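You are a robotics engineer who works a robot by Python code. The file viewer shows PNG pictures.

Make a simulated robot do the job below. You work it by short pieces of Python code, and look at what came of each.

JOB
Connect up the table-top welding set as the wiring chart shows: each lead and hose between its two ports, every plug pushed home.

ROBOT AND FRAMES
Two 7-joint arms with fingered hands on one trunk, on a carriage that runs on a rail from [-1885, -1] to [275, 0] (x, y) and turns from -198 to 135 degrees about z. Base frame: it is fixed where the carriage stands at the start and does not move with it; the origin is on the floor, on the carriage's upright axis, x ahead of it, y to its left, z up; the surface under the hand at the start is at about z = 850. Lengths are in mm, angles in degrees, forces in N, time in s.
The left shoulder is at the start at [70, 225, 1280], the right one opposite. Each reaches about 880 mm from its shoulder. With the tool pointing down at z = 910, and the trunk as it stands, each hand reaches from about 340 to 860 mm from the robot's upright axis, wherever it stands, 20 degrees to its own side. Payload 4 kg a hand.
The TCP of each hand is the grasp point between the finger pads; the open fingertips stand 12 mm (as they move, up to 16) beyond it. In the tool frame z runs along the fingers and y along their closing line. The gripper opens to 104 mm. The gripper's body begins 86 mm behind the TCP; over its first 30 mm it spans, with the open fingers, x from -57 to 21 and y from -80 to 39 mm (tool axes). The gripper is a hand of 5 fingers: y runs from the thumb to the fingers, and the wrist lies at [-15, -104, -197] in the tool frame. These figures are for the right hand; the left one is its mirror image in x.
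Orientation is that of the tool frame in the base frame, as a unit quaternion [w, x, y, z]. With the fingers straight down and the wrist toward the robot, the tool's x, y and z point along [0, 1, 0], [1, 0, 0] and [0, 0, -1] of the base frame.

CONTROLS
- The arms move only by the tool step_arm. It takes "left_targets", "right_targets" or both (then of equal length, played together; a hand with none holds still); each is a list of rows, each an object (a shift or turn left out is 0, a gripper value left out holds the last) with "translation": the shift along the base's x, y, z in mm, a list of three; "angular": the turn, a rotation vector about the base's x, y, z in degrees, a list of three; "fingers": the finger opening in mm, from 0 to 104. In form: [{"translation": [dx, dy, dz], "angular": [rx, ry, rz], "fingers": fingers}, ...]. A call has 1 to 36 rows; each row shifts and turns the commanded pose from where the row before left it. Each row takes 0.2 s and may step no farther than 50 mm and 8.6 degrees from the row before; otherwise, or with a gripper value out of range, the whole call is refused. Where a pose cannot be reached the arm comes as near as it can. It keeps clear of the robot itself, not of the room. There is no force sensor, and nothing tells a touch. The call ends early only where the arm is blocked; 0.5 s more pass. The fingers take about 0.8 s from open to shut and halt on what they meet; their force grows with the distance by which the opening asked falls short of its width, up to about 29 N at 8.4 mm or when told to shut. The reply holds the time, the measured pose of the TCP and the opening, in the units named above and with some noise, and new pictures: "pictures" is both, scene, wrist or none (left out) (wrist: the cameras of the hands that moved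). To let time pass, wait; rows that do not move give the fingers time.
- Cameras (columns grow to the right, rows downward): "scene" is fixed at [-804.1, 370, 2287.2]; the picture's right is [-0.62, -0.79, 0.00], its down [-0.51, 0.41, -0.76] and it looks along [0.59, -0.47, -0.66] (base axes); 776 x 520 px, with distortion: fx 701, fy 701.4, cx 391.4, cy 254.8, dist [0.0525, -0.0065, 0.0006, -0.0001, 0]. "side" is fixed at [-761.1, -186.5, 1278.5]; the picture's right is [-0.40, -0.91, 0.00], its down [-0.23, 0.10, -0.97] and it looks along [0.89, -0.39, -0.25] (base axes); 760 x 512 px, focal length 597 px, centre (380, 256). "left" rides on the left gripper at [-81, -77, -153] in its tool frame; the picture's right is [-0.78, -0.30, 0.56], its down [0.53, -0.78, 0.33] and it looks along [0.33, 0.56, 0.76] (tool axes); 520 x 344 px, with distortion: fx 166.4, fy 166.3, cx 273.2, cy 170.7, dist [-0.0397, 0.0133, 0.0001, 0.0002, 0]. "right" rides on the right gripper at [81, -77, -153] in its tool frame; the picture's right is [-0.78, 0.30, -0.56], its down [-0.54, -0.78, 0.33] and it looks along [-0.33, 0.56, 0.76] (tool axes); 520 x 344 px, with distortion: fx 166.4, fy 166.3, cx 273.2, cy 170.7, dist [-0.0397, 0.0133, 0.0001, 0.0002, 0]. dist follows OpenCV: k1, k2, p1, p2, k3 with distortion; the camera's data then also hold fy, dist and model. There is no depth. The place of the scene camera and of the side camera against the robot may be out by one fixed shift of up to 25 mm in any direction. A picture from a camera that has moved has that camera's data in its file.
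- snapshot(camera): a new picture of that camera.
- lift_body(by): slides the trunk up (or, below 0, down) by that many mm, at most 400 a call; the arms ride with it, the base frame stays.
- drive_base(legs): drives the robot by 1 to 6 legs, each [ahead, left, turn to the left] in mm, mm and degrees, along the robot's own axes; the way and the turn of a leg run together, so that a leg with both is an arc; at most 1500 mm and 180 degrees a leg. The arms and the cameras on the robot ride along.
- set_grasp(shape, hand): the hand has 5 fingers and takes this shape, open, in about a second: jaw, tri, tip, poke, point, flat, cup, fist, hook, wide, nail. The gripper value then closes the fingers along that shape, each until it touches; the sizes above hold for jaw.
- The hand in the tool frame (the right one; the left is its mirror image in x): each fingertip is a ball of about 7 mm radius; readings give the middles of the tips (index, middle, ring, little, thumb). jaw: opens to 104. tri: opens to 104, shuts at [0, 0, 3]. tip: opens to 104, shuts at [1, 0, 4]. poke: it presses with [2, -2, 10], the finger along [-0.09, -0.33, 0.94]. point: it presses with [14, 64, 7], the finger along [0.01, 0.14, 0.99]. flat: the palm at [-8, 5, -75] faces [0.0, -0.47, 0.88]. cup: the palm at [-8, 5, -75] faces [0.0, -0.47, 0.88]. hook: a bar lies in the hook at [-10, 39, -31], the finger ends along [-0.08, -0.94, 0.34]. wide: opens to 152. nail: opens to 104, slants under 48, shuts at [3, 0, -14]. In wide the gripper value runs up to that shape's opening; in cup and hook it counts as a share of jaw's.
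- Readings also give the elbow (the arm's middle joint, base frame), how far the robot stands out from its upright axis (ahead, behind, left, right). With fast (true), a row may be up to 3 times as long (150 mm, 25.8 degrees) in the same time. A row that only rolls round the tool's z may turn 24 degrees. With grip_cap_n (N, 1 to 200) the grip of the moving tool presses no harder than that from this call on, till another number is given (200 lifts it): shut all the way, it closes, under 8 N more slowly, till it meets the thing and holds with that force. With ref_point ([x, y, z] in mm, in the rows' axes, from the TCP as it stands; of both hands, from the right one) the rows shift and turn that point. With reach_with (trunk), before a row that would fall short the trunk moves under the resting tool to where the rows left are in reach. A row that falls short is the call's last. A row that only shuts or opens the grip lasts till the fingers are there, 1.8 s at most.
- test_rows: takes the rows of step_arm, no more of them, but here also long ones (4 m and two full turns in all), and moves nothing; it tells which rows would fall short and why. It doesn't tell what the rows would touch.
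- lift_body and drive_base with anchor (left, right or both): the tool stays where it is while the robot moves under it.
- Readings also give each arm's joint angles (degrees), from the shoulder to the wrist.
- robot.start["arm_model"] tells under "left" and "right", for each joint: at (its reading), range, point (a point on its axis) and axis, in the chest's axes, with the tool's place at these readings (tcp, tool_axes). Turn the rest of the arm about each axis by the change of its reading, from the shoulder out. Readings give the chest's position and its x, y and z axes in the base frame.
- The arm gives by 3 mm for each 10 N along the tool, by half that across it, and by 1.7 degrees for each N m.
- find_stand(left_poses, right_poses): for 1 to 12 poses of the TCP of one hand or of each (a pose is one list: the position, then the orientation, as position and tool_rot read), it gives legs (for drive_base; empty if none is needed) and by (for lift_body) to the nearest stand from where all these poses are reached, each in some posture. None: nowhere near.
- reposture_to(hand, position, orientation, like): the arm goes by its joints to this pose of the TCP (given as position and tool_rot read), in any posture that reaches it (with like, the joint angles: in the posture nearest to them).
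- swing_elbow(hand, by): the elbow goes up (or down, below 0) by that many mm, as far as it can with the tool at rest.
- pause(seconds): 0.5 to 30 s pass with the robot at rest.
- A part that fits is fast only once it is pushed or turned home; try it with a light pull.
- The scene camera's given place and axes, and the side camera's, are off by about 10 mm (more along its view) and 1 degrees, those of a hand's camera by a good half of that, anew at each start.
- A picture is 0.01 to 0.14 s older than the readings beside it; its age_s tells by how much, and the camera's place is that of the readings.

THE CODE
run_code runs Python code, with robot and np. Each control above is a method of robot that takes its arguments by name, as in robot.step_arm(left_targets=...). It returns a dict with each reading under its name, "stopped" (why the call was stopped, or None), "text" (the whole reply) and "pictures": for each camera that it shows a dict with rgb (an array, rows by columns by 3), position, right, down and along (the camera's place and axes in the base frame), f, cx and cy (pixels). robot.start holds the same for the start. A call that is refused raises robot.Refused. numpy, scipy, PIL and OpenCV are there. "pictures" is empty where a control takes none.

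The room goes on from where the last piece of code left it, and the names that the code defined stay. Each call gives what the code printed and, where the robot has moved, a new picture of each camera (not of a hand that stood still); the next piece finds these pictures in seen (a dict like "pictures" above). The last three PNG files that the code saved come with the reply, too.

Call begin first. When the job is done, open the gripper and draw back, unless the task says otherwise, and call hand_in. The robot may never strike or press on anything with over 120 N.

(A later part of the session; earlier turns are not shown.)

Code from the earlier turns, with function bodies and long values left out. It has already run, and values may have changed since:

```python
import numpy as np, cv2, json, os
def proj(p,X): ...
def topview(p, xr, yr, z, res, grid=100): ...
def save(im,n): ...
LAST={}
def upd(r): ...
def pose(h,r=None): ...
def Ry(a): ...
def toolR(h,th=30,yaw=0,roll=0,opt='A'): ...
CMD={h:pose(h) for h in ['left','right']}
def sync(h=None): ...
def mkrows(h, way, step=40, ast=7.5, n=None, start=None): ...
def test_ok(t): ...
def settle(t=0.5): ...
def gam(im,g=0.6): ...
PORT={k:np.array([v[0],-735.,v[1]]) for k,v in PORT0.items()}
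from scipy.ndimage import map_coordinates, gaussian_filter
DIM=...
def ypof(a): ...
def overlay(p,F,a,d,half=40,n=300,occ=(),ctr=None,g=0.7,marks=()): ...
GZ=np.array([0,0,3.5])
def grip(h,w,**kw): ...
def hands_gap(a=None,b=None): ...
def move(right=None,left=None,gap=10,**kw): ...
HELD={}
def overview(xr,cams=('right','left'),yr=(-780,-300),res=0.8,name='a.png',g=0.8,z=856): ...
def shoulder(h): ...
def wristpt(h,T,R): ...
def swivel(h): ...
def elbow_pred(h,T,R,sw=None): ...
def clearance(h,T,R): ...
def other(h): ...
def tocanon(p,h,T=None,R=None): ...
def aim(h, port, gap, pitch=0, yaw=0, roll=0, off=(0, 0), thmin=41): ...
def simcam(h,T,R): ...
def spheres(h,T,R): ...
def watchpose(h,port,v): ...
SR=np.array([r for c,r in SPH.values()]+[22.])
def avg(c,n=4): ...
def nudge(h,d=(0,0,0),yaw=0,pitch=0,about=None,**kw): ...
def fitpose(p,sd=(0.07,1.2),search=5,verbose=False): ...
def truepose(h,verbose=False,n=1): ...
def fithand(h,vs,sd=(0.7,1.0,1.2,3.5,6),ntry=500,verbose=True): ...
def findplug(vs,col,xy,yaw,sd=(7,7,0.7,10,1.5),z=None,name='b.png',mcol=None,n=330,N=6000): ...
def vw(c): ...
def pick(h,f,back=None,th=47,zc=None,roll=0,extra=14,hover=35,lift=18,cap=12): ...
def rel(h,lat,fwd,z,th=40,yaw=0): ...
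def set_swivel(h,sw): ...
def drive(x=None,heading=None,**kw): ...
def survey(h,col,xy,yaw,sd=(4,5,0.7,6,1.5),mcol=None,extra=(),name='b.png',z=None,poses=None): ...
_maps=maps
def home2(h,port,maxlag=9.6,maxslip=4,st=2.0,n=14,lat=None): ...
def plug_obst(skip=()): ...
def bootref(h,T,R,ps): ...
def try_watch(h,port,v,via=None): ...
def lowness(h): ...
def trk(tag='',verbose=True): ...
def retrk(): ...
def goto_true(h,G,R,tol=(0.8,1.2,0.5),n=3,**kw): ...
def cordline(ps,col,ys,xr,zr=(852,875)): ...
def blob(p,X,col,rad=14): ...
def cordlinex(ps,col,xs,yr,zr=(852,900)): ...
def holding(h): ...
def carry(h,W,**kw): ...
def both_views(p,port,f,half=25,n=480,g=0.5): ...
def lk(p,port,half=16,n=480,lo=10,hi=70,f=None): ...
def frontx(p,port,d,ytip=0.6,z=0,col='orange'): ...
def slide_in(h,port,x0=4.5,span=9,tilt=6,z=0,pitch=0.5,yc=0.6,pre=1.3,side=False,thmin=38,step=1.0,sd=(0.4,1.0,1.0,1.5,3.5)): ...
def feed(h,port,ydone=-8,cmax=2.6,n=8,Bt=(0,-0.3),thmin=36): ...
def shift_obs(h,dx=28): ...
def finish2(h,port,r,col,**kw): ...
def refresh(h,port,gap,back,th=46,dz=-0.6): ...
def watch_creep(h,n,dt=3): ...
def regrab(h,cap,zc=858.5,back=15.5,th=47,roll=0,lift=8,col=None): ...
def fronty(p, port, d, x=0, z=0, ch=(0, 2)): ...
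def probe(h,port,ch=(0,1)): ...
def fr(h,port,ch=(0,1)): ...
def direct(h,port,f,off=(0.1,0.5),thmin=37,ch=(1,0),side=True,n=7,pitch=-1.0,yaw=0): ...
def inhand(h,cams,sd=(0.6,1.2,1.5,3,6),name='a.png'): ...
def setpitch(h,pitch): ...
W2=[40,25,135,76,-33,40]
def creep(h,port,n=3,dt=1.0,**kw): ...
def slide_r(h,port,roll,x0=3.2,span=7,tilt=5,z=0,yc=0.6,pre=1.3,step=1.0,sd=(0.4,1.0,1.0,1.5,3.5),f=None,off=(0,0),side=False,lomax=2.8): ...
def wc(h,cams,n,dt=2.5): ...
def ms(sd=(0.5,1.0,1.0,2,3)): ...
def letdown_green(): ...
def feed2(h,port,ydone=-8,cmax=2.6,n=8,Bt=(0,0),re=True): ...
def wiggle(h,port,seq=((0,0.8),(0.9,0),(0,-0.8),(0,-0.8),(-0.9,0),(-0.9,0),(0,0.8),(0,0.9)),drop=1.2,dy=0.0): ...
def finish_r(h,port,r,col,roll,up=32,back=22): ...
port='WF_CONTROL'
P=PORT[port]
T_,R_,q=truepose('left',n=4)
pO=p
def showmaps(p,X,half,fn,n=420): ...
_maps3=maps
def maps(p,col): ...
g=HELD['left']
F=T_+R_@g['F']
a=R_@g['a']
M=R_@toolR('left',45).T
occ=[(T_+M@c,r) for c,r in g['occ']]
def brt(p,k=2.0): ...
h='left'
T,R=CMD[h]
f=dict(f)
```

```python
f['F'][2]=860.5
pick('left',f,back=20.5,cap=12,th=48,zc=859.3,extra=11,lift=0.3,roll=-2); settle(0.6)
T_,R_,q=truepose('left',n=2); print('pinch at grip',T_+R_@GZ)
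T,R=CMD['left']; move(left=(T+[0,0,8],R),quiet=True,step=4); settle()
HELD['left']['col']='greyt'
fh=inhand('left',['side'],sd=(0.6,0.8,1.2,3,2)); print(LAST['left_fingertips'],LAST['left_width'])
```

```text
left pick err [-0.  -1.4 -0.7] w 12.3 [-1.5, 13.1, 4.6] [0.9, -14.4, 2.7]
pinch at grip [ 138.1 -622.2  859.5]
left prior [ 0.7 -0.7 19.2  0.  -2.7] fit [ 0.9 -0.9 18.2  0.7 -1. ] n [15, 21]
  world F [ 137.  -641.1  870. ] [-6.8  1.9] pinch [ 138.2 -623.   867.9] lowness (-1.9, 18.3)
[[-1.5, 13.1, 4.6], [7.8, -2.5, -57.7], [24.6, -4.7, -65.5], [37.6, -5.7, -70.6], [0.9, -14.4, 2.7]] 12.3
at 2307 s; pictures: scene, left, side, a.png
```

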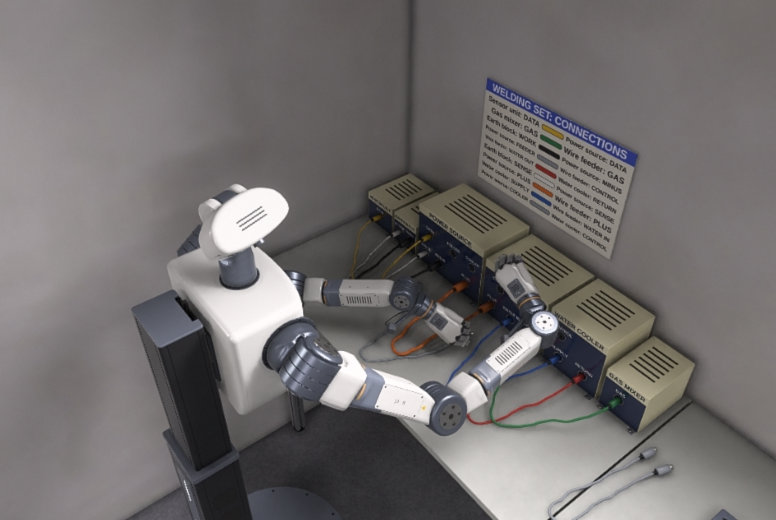

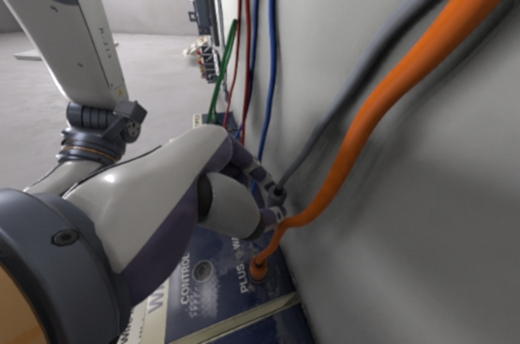

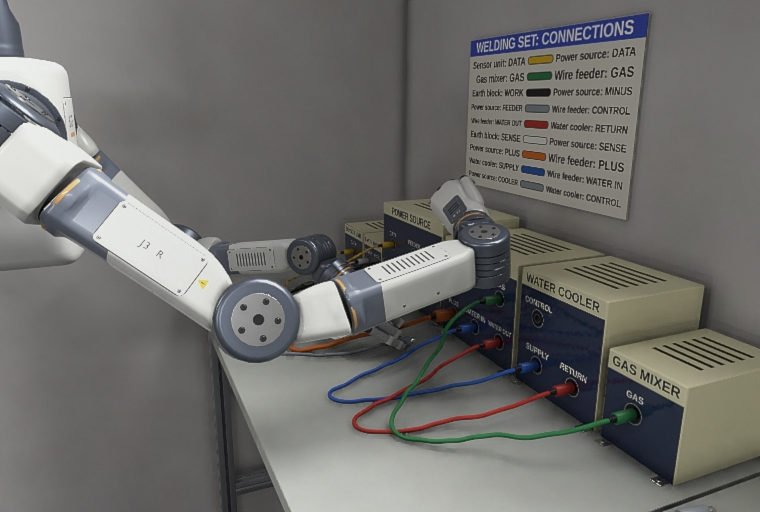

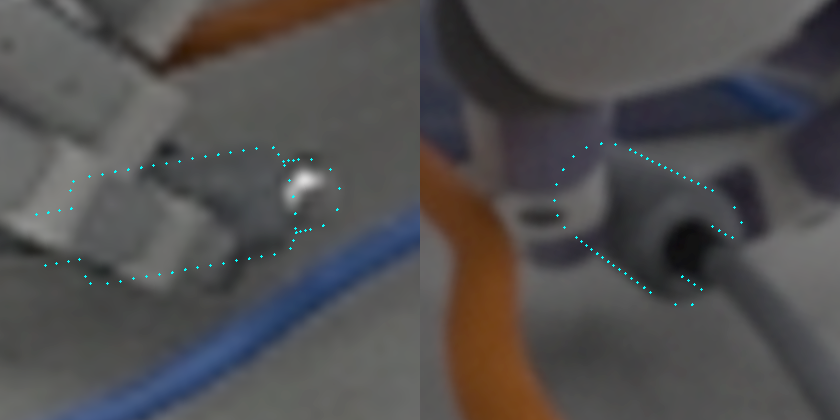

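```python
g=HELD['left']; g['col']='greyh'; setpitch('left',-2)
ROLL=56
Ta,Ra=aim('left',port,9,roll=ROLL,pitch=-1,off=(0,0))
W=[(np.array([139,-632,905.]),toolR('left',48,-5,12)),(np.array([143,-670,955.]),toolR('left',48,-2,44)),(Ta,Ra)]
carry('left',[W],step=20,ast=7); settle()
def ms2(h,port,sd=(0.5,1.0,1.0,2,3),name='a.png',n=480,side=False):
    T,R,q=truepose(h,n=2); ps=[fitpose(avg(other(h),3))[0]]
    if side: ps.append(fitpose(avg('side',2),sd=(0.15,3))[0])
    fithand(h,[tocanon(p,h,T,R) for p in ps+[q]],sd,verbose=False); g=HELD[h]; P=PORT[port]
    f=dict(F=T+R@g['F'],a=R@g['a'],d=g['d']); f['tip']=f['F']+f['a']*g['d'][3]-P; f['yp']=np.array(ypof(f['a'])); f['T']=T; f['R']=R; f['ps']=ps+[q]
    print('t',LAST.get('time',LAST.get('t')),'tip',np.round(f['tip'],1),'yp',np.round(f['yp'],1),'low',lowness(h),'in-hand',np.round(ypof(toolR(h,45)@g['a']),1),'lag',np.round(T-CMD[h][0],1),'w',LAST[h+'_width'])
    q['nomask']=True; M=R@toolR(h,45).T; occ=[(T+M@c,r) for c,r in g['occ']]
    f['im']=np.hstack([overlay(brt(p_),f['F'],f['a'],g['d'],36,n,occ=occ,g=0.9,marks=[P],ctr=T+R@GZ+[0,-6,0]) for p_ in ps+[q]])
    if name: save(f['im'],name)
    return f
f1=ms2('left',port,(0.7,1.2,1.2,3,4)); settle(0.8); f=ms2('left',port); save(np.vstack([f1['im'],f['im']]),'a.png')
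```

```text
t 2310.0 tip [1.1 9.7 0.7] yp [1.  0.2] low (-0.6, 18.5) in-hand [ 0.9 -0.3] lag [1.  1.  1.4] w 12.1
t 2311.1 tip [1.2 9.7 0.7] yp [1.4 0.2] low (-0.6, 18.5) in-hand [1.2 0. ] lag [1.  0.9 1.3] w 12.1
at 2311 s; pictures: scene, left, side, a.png
```

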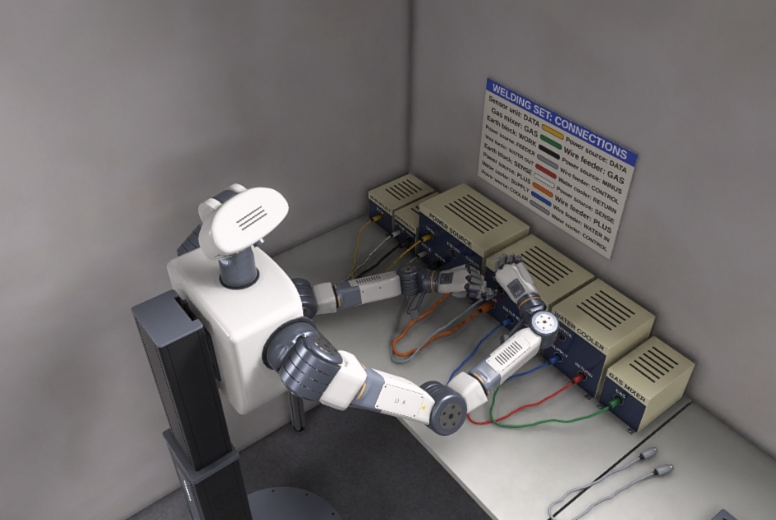

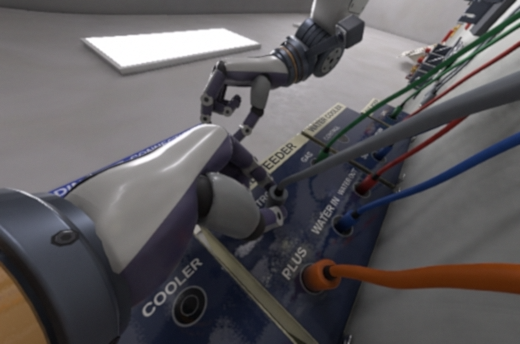

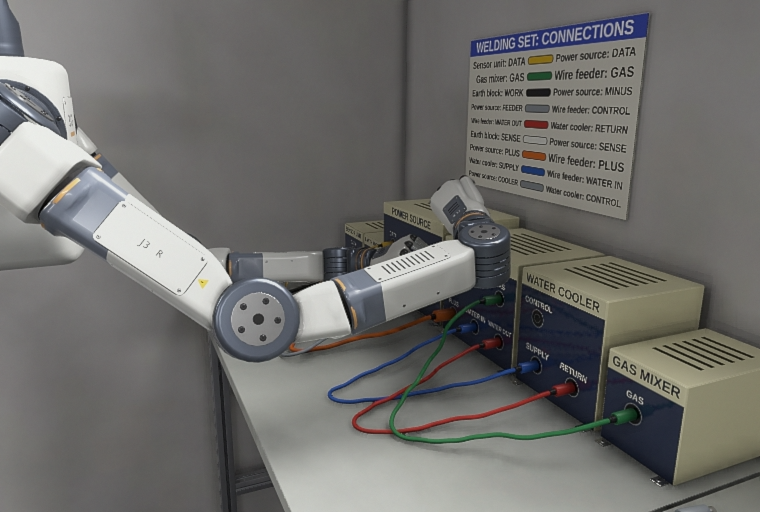

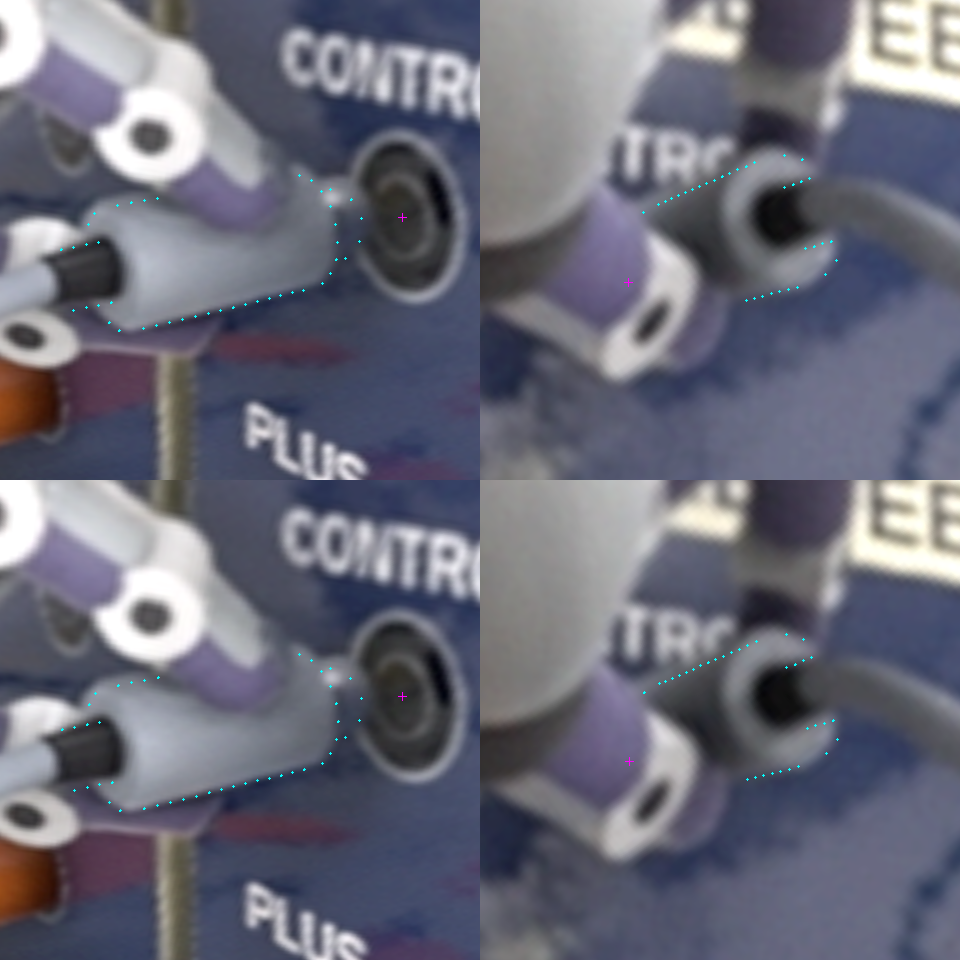

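```python
res,r=slide_r('left',port,ROLL,x0=3.0,span=7,tilt=4,f=f,off=(0,-0.4),yc=1.0); print(res,holding('left'),LAST.get('time',LAST.get('t')))
p=fitpose(avg('right',3))[0]; save(overlay(brt(p),P,np.array([0,-1.,0]),[0.01]*6,30,600,g=0.9,marks=[P],ctr=P+[0,16,0]),'b.png')
```

```text
tip-port [-2.2  4.4  1.7] yaw,pitch [-1.5  3.9] theta 64.3 marks [11, 22] w 12.1
   lowness,back (-0.4, 18.6) in-hand [1.1 1.1]
    y -0.1 c -0.4 hand u,w 2.0 -0.4 boot -1.4 -1.5 slip u,y,w -0.1 -0.0 -0.3 [0.1, 0.18]
    y -0.7 c 0.1 hand u,w 2.4 -0.8 boot -1.1 -2.0 slip u,y,w -0.1 0.0 -0.4 [0.12, 0.26]
    y -1.2 c 0.6 hand u,w 1.8 -0.1 boot -1.7 -1.5 slip u,y,w -0.1 0.2 -0.6 [0.12, 0.26]
    y -1.3 c 1.5 hand u,w 1.6 -0.0 boot -1.8 -1.8 slip u,y,w 0.0 0.6 -1.0 [0.14, 0.3]
    y -1.6 c 1.0 hand u,w 1.0 -0.4 boot -2.6 -2.4 slip u,y,w -0.2 0.8 -1.3 [0.2, 0.4]
    y -1.9 c 1.0 hand u,w -0.3 -0.2 boot -3.6 -1.7 slip u,y,w 0.2 0.8 -0.7 [0.14, 0.18]
    y -2.7 c 0.4 hand u,w -1.3 -0.0 boot -5.2 -0.6 slip u,y,w -0.4 0.6 0.2 [0.07, 0.26]
    y -2.7 c 1.0 hand u,w -2.0 -0.1 boot -6.2 -0.5 slip u,y,w -0.7 0.4 0.4 [0.12, 0.3]
    y -2.9 c 1.1 hand u,w -2.5 -0.1 boot -7.1 -0.6 slip u,y,w -1.0 0.3 0.3 [0.14, 0.35]
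    y -3.0 c 1.2 hand u,w -3.3 -0.1 boot -8.3 -0.4 slip u,y,w -1.5 0.1 0.5 [0.21, 0.42]
    y -3.0 c 1.2 hand u,w -3.3 -0.2 boot -8.5 -0.9 slip u,y,w -1.6 0.5 0.1 [0.27, 0.43]
none True 2325.8
at 2326 s; pictures: scene, left, side, a.png, b.png
```

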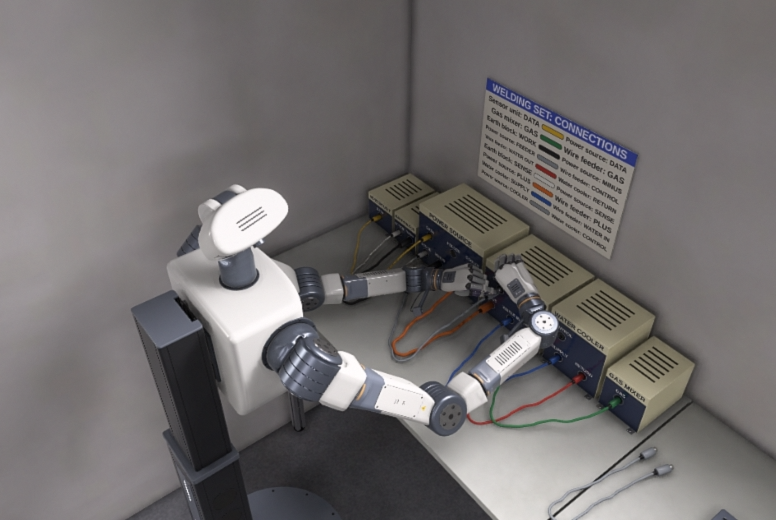

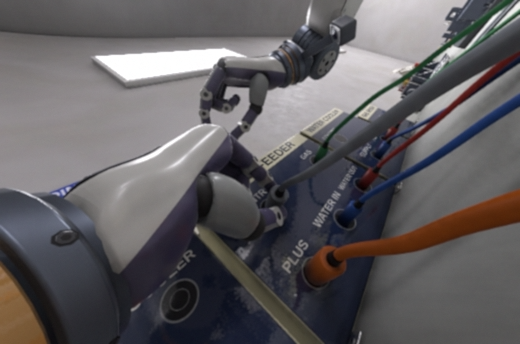

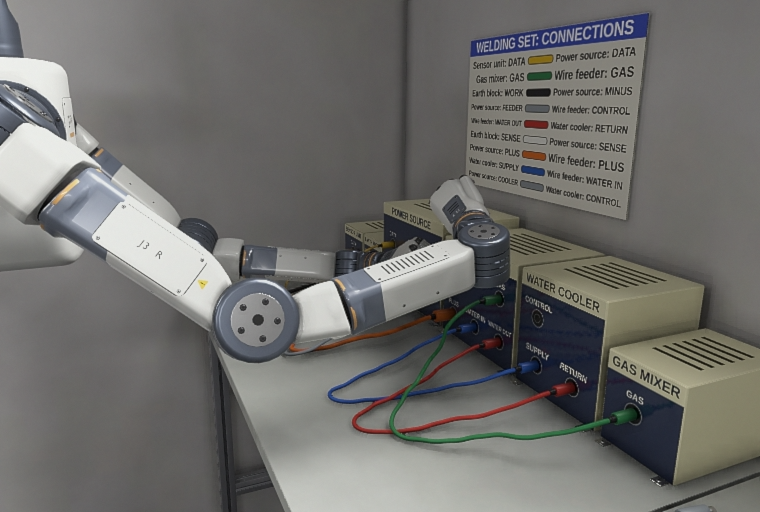

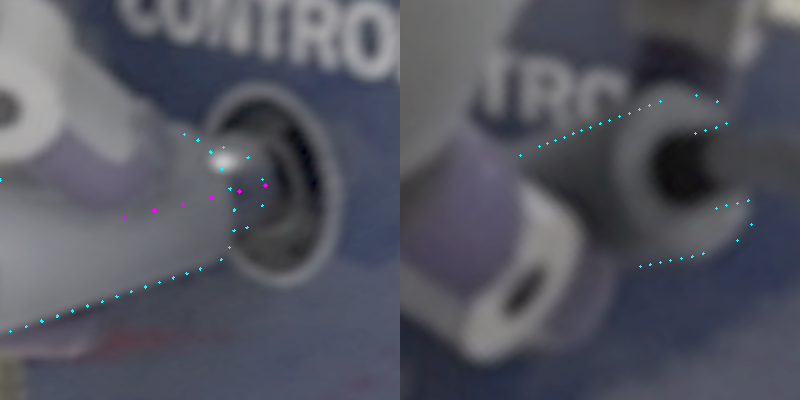

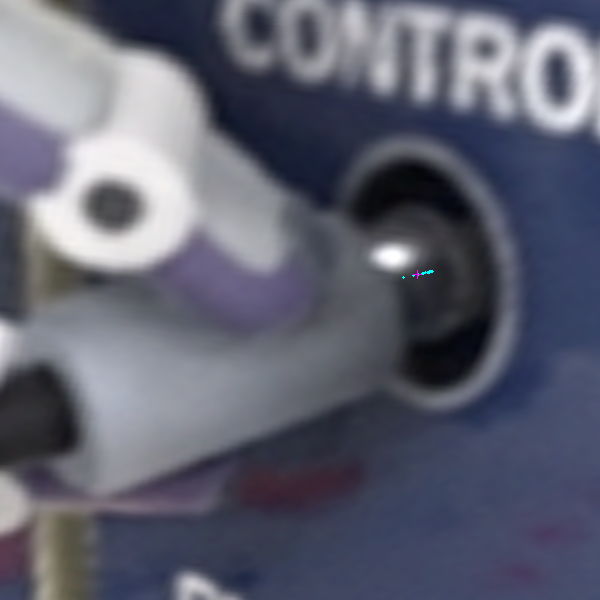

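```python
u=-Ry(ROLL)[:,0]
nudge('left',u*3.0+[0,-0.2,0],margin=-14); r=trk('back')
r=feed2('left',port,ydone=-7.5,Bt=(0.3,-0.6),cmax=2.8,n=7); print(holding('left'),LAST.get('time',LAST.get('t')))
f=ms2('left',port)
```

```text
back hand [ 1.3 -3.9 -1.4] plug y -3.0 boot [ 2.9 -5.5] lag [1.4 0.7 0.4] slip [ 0.3  0.9 -0.8] [0.16, 0.3] w 11.6
    y -3.6 c 0.9 hand [ 0.6 -4.8 -1.3] boot [ 0.1 -4.3] slip [-0.5  0.2 -0.3] [0.14, 0.39]
    y -4.0 c 1.4 hand [ 0.3 -5.1 -1.5] boot [ 0.1 -2.8] slip [-0.4  0.1 -0.2] [0.2, 0.44]
    y -4.7 c 1.6 hand [ 0.9 -5.9 -1.8] boot [ 1.3 -1.8] slip [ 0.2  0.3 -0.3] [0.22, 0.45]
    y -4.8 c 3.0 hand [ 1.4 -6.4 -1.3] boot [ 1.6 -0.5] slip [ 0.6  0.7 -0.3] [0.23, 0.65]
True 2330.9
t 2330.9 tip [ 1.8 -5.5 -1.8] yp [ 0.9 -2. ] low (-0.1, 18.4) in-hand [0.9 1.3] lag [2.  3.6 1. ] w 11.5
at 2331 s; pictures: scene, left, side, a.png
```

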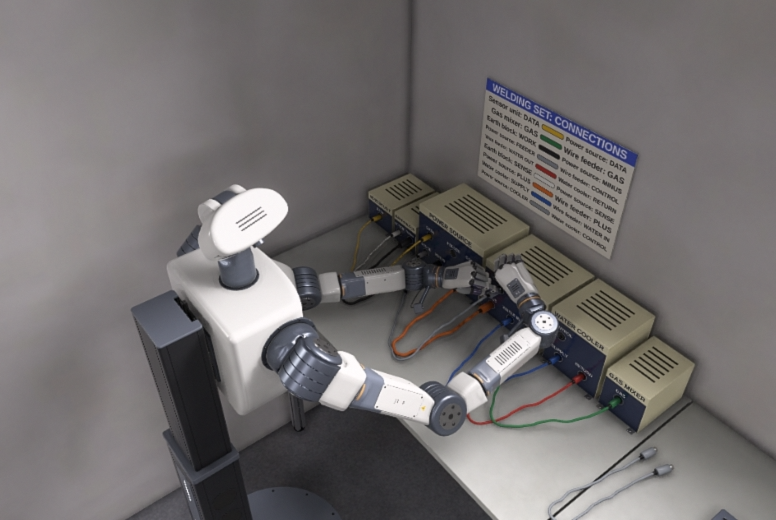

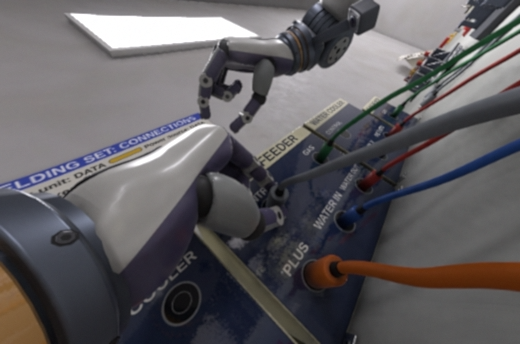

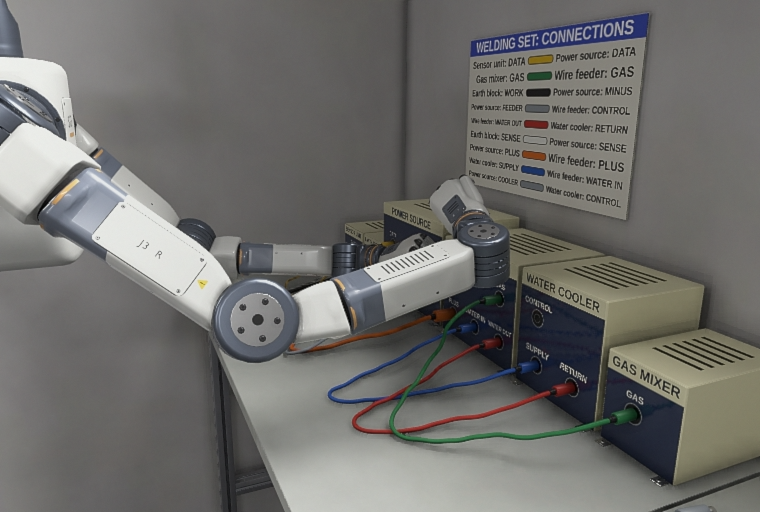

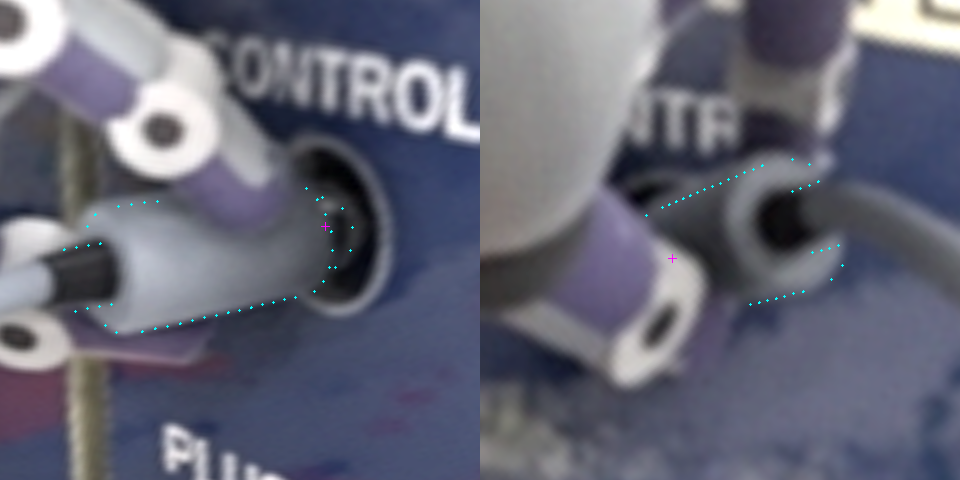

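```python
r=wiggle('left',port,seq=((-0.8,-0.6),(-0.6,0.6),(0.6,0.5),(0.3,-0.7)),drop=1.0)
retrk(); grip('left',0,grip_cap_n=20); r=home2('left',port,maxlag=9.6,maxslip=3.5,st=1.8,lat=(0.8,-1.2))
print(holding('left'),LAST.get('time',LAST.get('t'))); f=ms2('left',port,sd=(0.5,1.5,1,2,3))
```

```text
y -5.2 lag 2.1 hand [ 0.6 -5.6 -2.7] boot [-0.3 -1.7] slip [-0.   0.4 -0.6] [0.28, 0.49]
    y -5.2 lag 2.1 hand [ 0.6 -5.7 -2.6] boot [-0.2 -1.7] slip [ 0.   0.5 -0.6] [0.29, 0.47]
    y -5.3 lag 1.9 hand [ 0.9 -5.8 -2.1] boot [ 0.2 -1. ] slip [ 0.1  0.6 -0.5] [0.3, 0.57]
    y -5.1 lag 1.9 hand [ 0.9 -5.8 -2.1] boot [ 0.1 -0.9] slip [ 0.1  0.8 -0.4] [0.25, 0.51]
0 hand [ 1.4 -6.8 -2.5] plug y -5.9 boot [ 0.6 -2. ] lag [ 1.9  2.7 -1.2] slip [-0.   0.3 -0.7] [0.15, 0.3] w 10.0
1 hand [ 1.  -7.8 -1.5] plug y -6.2 boot [-0.5 -0.7] lag [ 1.9  3.5 -1.1] slip [-0.8  1.  -0.4] [0.16, 0.18] w 10.0
2 hand [ 0.7 -8.8 -0.8] plug y -6.7 boot [-1.6  0.4] lag [ 1.8  4.3 -0.6] slip [-1.7  1.5 -0.1] [0.18, 0.18] w 10.1
3 hand [  0.6 -10.7  -0.8] plug y -8.8 boot [-1.9  0.4] lag [ 1.6  4.2 -0.3] slip [-1.8  1.4 -0.1] [0.2, 0.24] w 10.1
4 hand [  0.7 -12.8  -1.1] plug y -10.6 boot [-1.7 -0.1] lag [ 1.6  3.9 -0.4] slip [-1.8  1.6 -0.2] [0.18, 0.28] w 10.1
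5 hand [  0.6 -13.1  -1. ] plug y -10.7 boot [-1.6 -0.1] lag [ 1.4  5.4 -0.2] slip [-1.6  1.9 -0.4] [0.22, 0.27] w 10.1
6 hand [  0.7 -13.5  -1. ] plug y -10.7 boot [-1.8 -0. ] lag [ 1.4  6.8 -0.1] slip [-2.   2.2 -0.2] [0.23, 0.26] w 10.4
7 hand [  0.5 -13.7  -1.1] plug y -10.7 boot [-1.8 -0. ] lag [ 1.2  8.4 -0.1] slip [-1.9  2.4 -0.1] [0.22, 0.26] w 11.0
8 hand [  0.7 -14.6  -0.5] plug y -10.7 boot [-1.8 -0. ] lag [1.2 9.4 0.5] slip [-2.1  3.2 -0.7] [0.25, 0.22] w 10.8
9 hand [  0.7 -15.9  -0.5] plug y -10.8 boot [-1.9 -0. ] lag [1.1 9.8 1. ] slip [-2.2  4.5 -0.6] [0.3, 0.25] w 10.9
theta 58.5 [(np.float64(2.5), 'lilk', 'box'), (np.float64(7.7), 'ringk', 'box')]
True 2345.1
t 2345.1 tip [ -1.  -16.7  -0.9] yp [ 0.7 -0.9] low (-0.6, 20.8) in-hand [0.  1.9] lag [ 1.7 11.1  1.5] w 10.9
at 2345 s; pictures: scene, left, side, b.png, a.png
```

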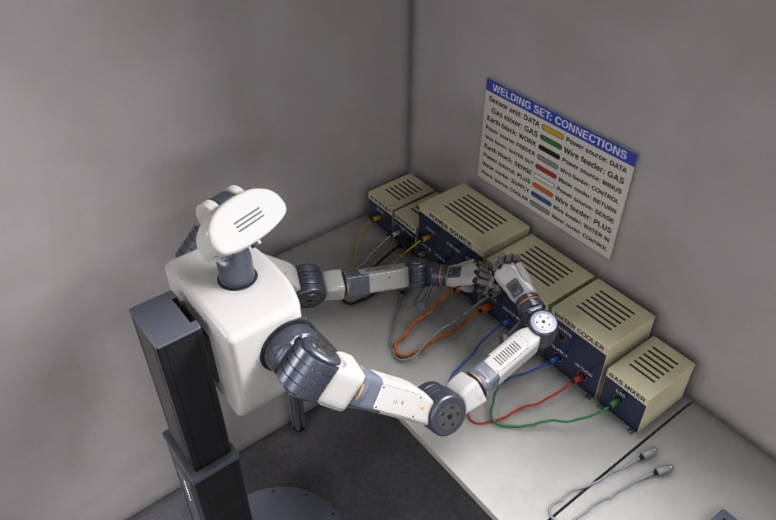

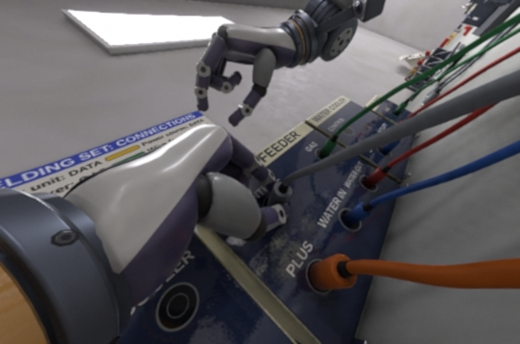

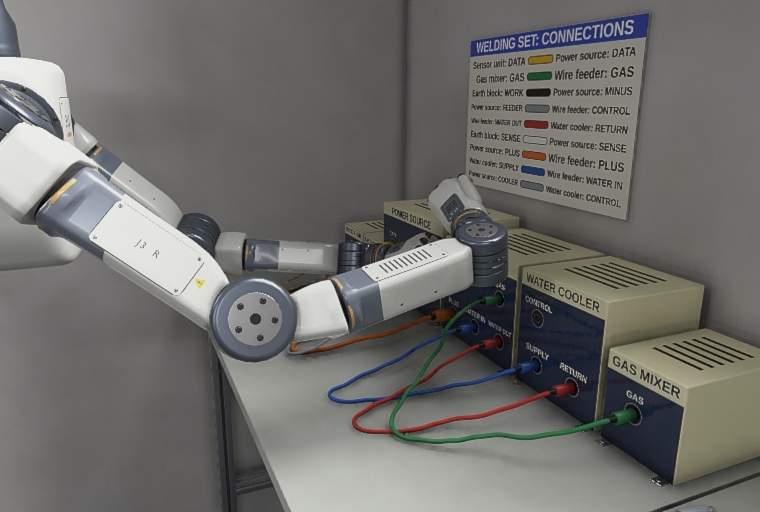

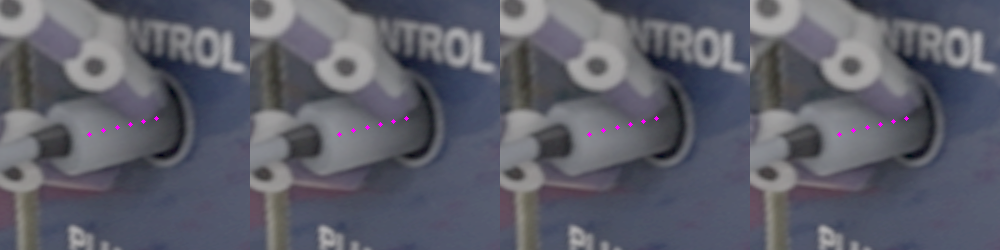

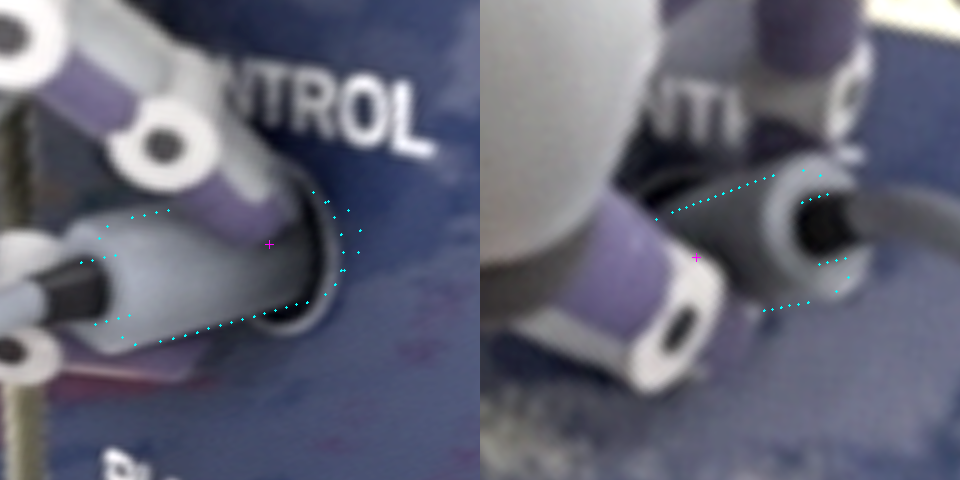

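```python
finish_r('left',port,r,'greyh',ROLL)
```

```text
WF_CONTROL greyh gap 0.9 yaw,pitch [-0.8 -1.3]
at 2350 s; pictures: scene, right, left, side, a.png
```

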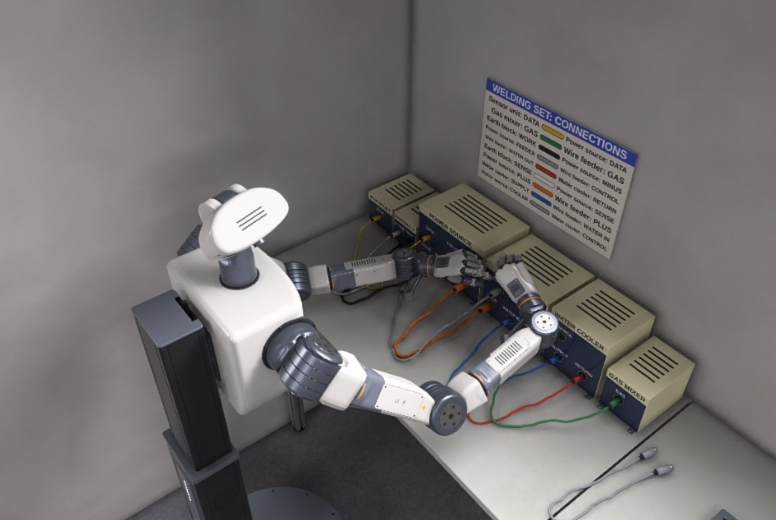

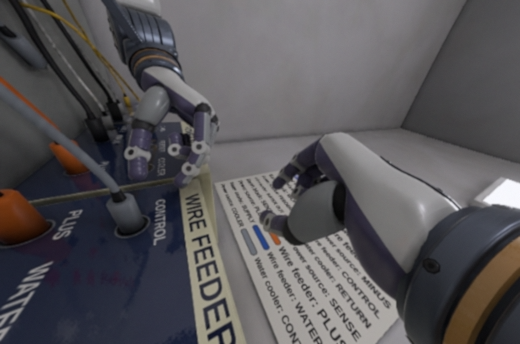

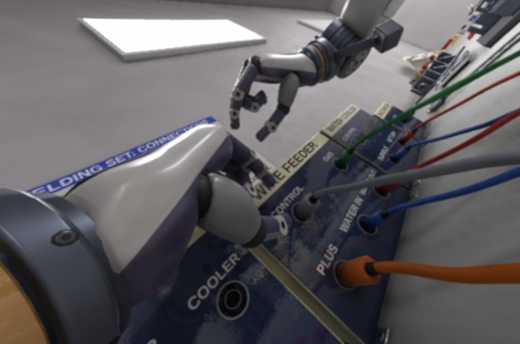

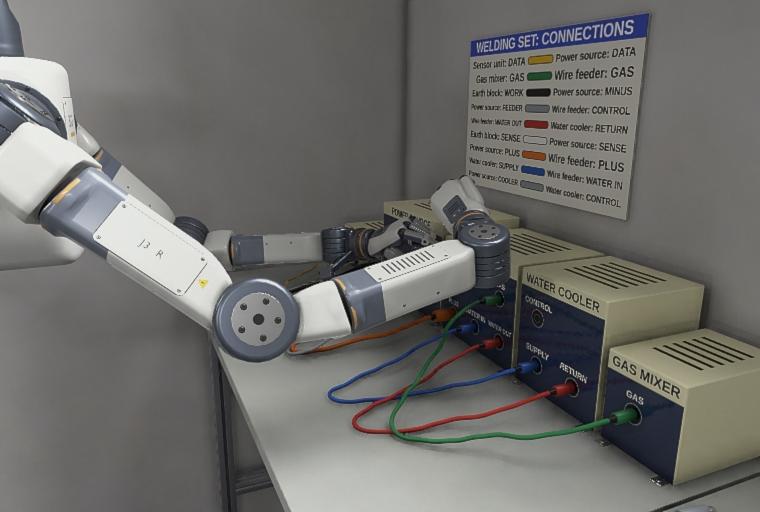

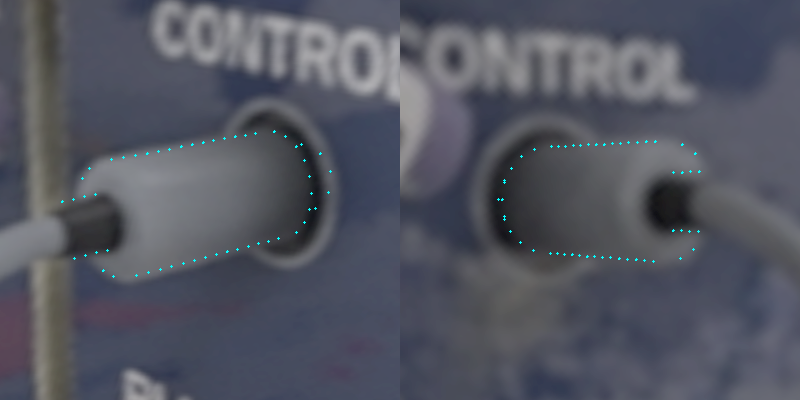

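```python
move(left=[(CMD['left'][0]+[20,25,45],toolR('left',48,0,36)),(np.array([380,-640,1110.]),toolR('left',52,-10,20)),(np.array([520,-640,1110.]),toolR('left',52,-20,15))],quiet=True,step=35); settle()
print(swivel('left'),LAST['left_elbow'])
move(right=[(np.array([170,-650,1110.]),toolR('right',55,10,-15)),(np.array([370,-620,1020.]),toolR('right',40,5,0))],quiet=True,step=35); settle()
f=survey('right','grey',(385,-635),6,sd=(8,8,0.4,10,1.0),mcol='greyt',poses=[((10,0,80),28,0),((0,0,45),45,6)])
save(gam(topview(LAST['vs'][0],(130,520),(-780,-380),856,0.6,50),0.8),'a.png')
```

```text
STOPPED stopped in row 12 (left hand): the arm was blocked; the commanded pose is now the measured one
left [ 413.3 -638.  1109.7]
(73, 230, 476) [736.3, -248.1, 1156.9]
Traceback (most recent call last):
  File "code351", line 3, in <module>
    move(right=[(np.array([170,-650,1110.]),toolR('right',55,10,-15)),(np.array([370,-620,1020.]),toolR('right',40,5,0))],quiet=True,step=35); settle()
    ~~~~^^^^^^^^^^^^^^^^^^^^^^^^^^^^^^^^^^^^^^^^^^^^^^^^^^^^^^^^^^^^^^^^^^^^^^^^^^^^^^^^^^^^^^^^^^^^^^^^^^^^^^^^^^^^^^^^^^^^^^^^^^^^^^^^^^^^^
  File "code31", line 50, in move
    if g[0]<min(gap,g0-0.01): raise RuntimeError(f'hands too near {g}')
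                              ^^^^^^^^^^^^^^^^^^^^^^^^^^^^^^^^^^^^^^^^^
RuntimeError: hands too near (np.float64(-4.0), 'lilk', 'tip')
at 2354 s; pictures: scene, left, side
```

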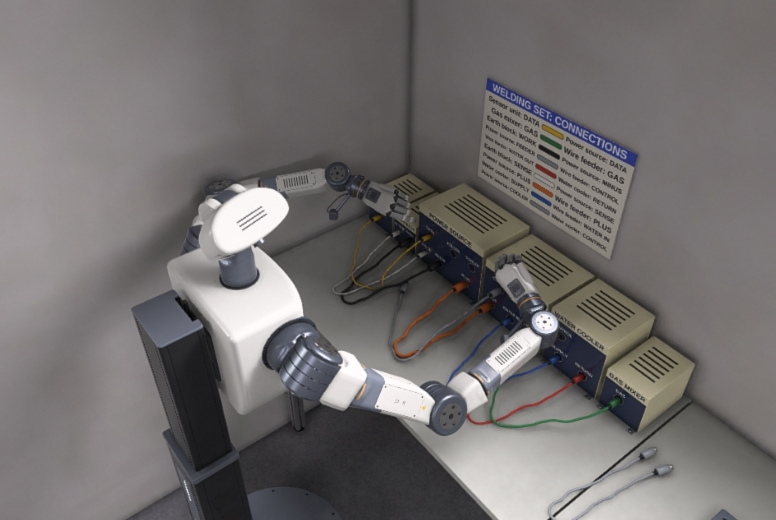

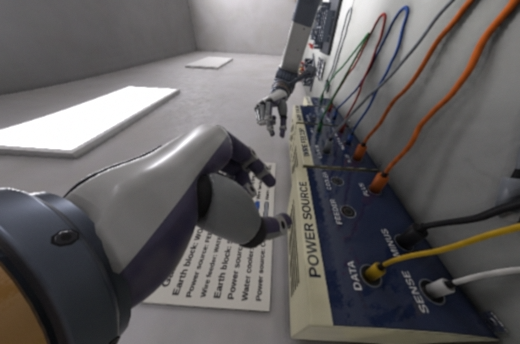

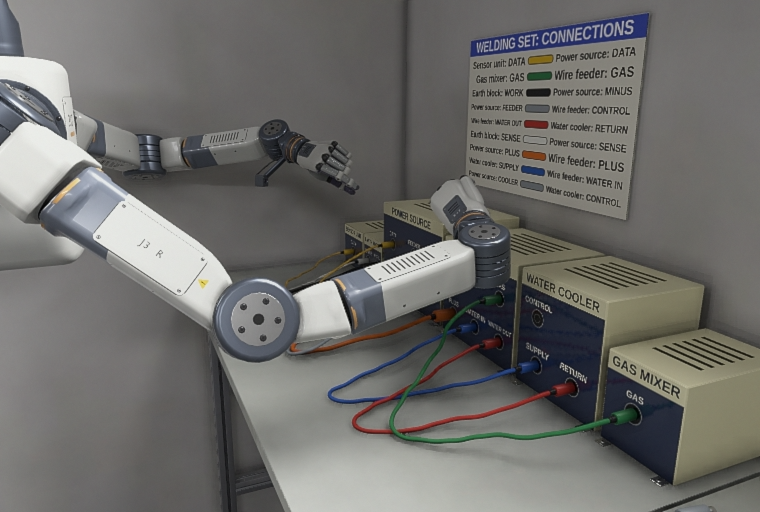

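```python
print(LAST['left_joint angles'],swivel('left'))
r=upd(robot.swing_elbow(hand='left',by=-60.)); settle(); print(r['stopped'],swivel('left'),LAST['left_elbow'])
set_swivel('left',28); sync(); print(LAST['left_joint angles'],pose('left')[0])
```

```text
[60.0, 56.8, -56.7, 94.9, 125.7, -37.7, -103.4] (73, 230, 476)
None (58, 229, 475) [708.4, -246.9, 1102.0]
left swivel (27, 228, 475) [621.1, -264.0, 1022.6]
[36.8, 28.8, -7.3, 95.0, 87.4, -70.8, -91.4] [ 413.  -638.1 1109.7]
at 2357 s; pictures: scene, side
```

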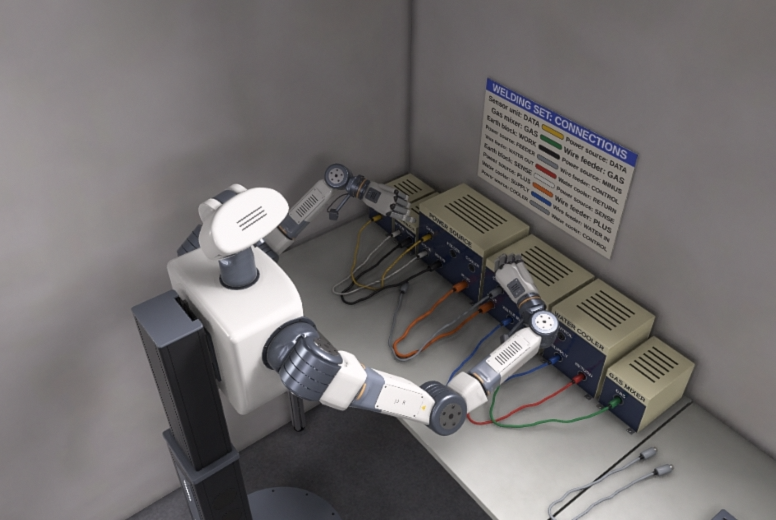

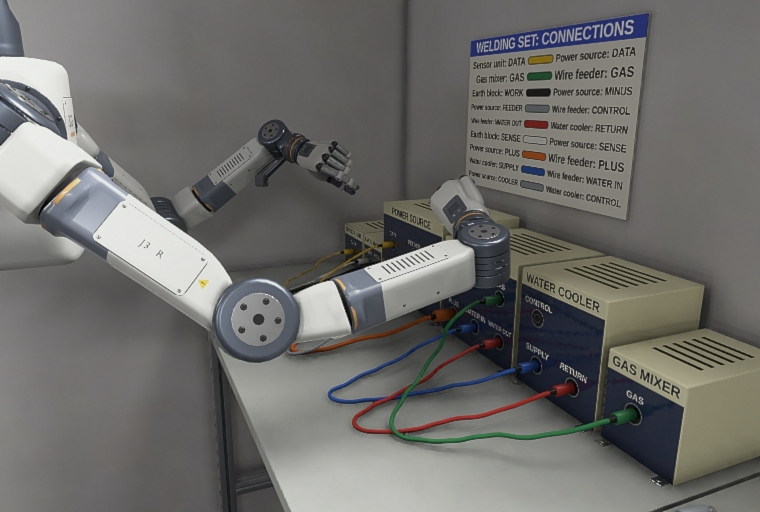

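```python
MISHAP=['left elbow bumped side wall once at t=2354 (arm stopped as blocked)']
_move3=move
def worst_elbow(T,R): return max(elbow_pred('left',T,R,sw=s)[0][0] for s in (30,50,70,90,105))
def move(right=None,left=None,risk=False,**kw):
    if left is not None and not risk:
        R0=CMD['left'][1]
        for T,R in ([left] if isinstance(left,tuple) else left):
            R0=R0 if R is None else R; x=worst_elbow(np.array(T,float),R0)
            if x>715: raise RuntimeError(f'left elbow could reach the wall {x:.0f}')
    r=_move3(right=right,left=left,**kw)
    if r and r.get('stopped'): raise RuntimeError('stopped: '+r['stopped'])
    return r
move(right=[(np.array([110,-670,1115.]),toolR('right',58,15,-20)),rel('right',120,620,1110,42,0)],quiet=True,step=35); settle()
print(swivel('right'),LAST['right_elbow'],LAST['left_elbow'])
drive(145); drive(heading=-81)
print(LAST['left_elbow'],worst_elbow(*CMD['left']))
```

```text
(55, 249, 429) [-191.6, -309.0, 1117.1] [623.5, -262.1, 1020.0]
drive None [144.1, 0.7, -89.8] [  28.6 -621.8 1110.7] [ 324.  -639.5 1109.7]
drive None [141.8, -0.9, -80.8] [ 125.3 -630.8 1109.2] [ 419.5 -604.7 1111.1]
[565.3, -201.2, 1021.1] 687.6206298679957
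at 2364 s; pictures: scene, right, left, side
```

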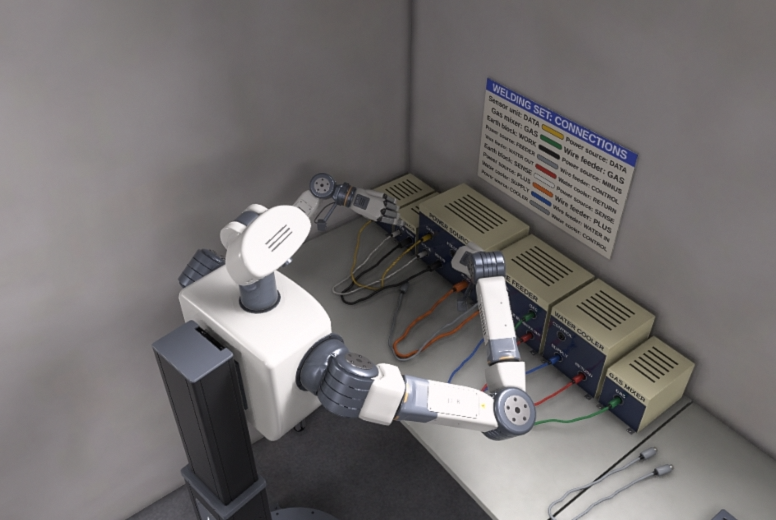

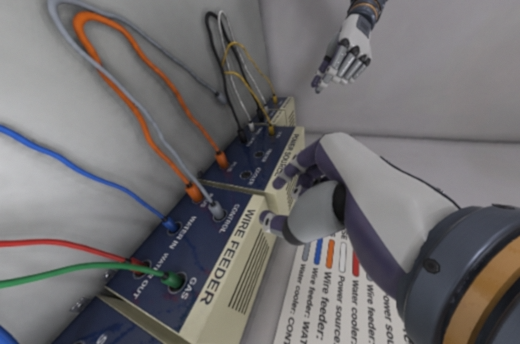

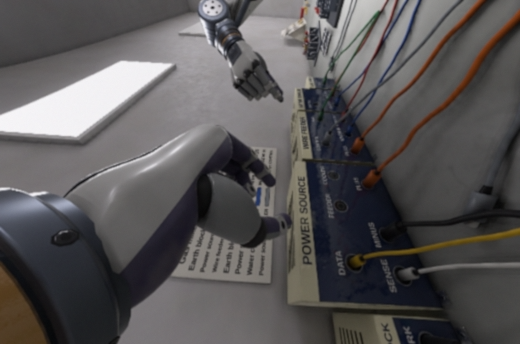

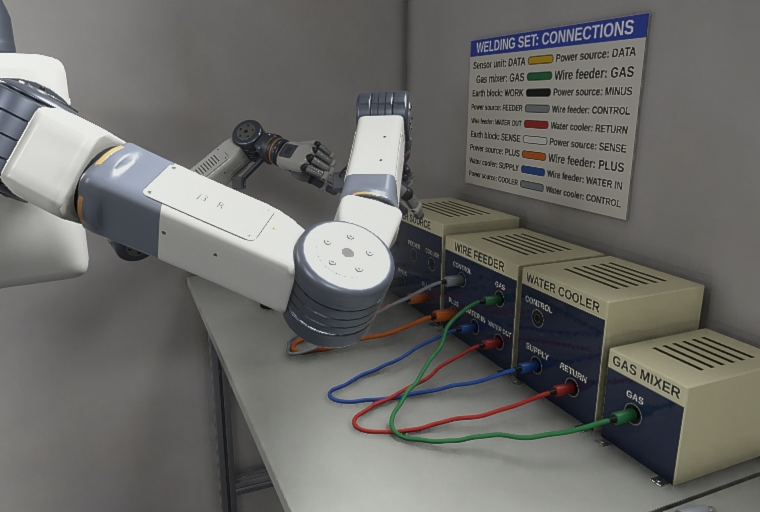

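```python
port='PS_FEEDER'; P=PORT[port]
def checkport(h,port,roll,Ws,th=47):
    P=PORT[port]; o=other(h); R=toolR(h,th,0,roll); T=P+[0,19,0]-R@GZ; ob=plug_obst()
    def obs(hh,T,R): return min(np.linalg.norm(s-c)-r-r2 for s,r in zip(spheres(hh,T,R),SR) for c,r2 in ob).round()
    rows,_=mkrows(h,[(T+[0,90,0],toolR(h,th,0,roll*0.6)),(T+[0,25,0],R),(T,R)]); t=robot.test_rows(**{h+'_targets':rows}); print(roll,test_ok(t),clearance(h,T,R)[:2],'reach',np.linalg.norm(wristpt(h,T,R)-shoulder(h)).round(),'obst',obs(h,T,R))
    for v in Ws:
        Tw,Rw=watchpose(h,port,v); q=simcam(o,Tw,Rw)
        print(v,try_watch(h,port,v)[0],(q['position']-P).round(),proj(q,P).round(),clearance(o,Tw,Rw)[:1],hands_gap(*(((T,R),(Tw,Rw)) if h=='right' else ((Tw,Rw),(T,R)))),'obst',obs(o,Tw,Rw),'reach',np.linalg.norm(wristpt(o,Tw,Rw)-shoulder(o)).round(),'tips z',(Tw+Rw@np.array([0,-24,3.]))[2].round(), worst_elbow(Tw,Rw).round() if o=='left' else '')
checkport('right',port,-50,[W2,[40,30,140,76,-33,40]])
overview((130,560),yr=(-780,-380),res=0.7)
```

```text
-50 True [(np.float64(14.7), 'lilk', 'box'), (np.float64(18.7), 'ringk', 'box')] reach 601.0 obst 16.0
[40, 25, 135, 76, -33, 40] True [155. 136.  60.] [422. 228.] [(np.float64(45.9), 'thb', 'box')] (np.float64(59.3), 'ringk', 'tip') obst 88.0 reach 655.0 tips z 1090.0 523.0
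[40, 30, 140, 76, -33, 40] True [155. 141.  65.] [427. 233.] [(np.float64(52.0), 'thb', 'box')] (np.float64(63.4), 'ringk', 'tip') obst 94.0 reach 649.0 tips z 1095.0 541.0
at 2364 s; pictures: scene, side, a.png
```

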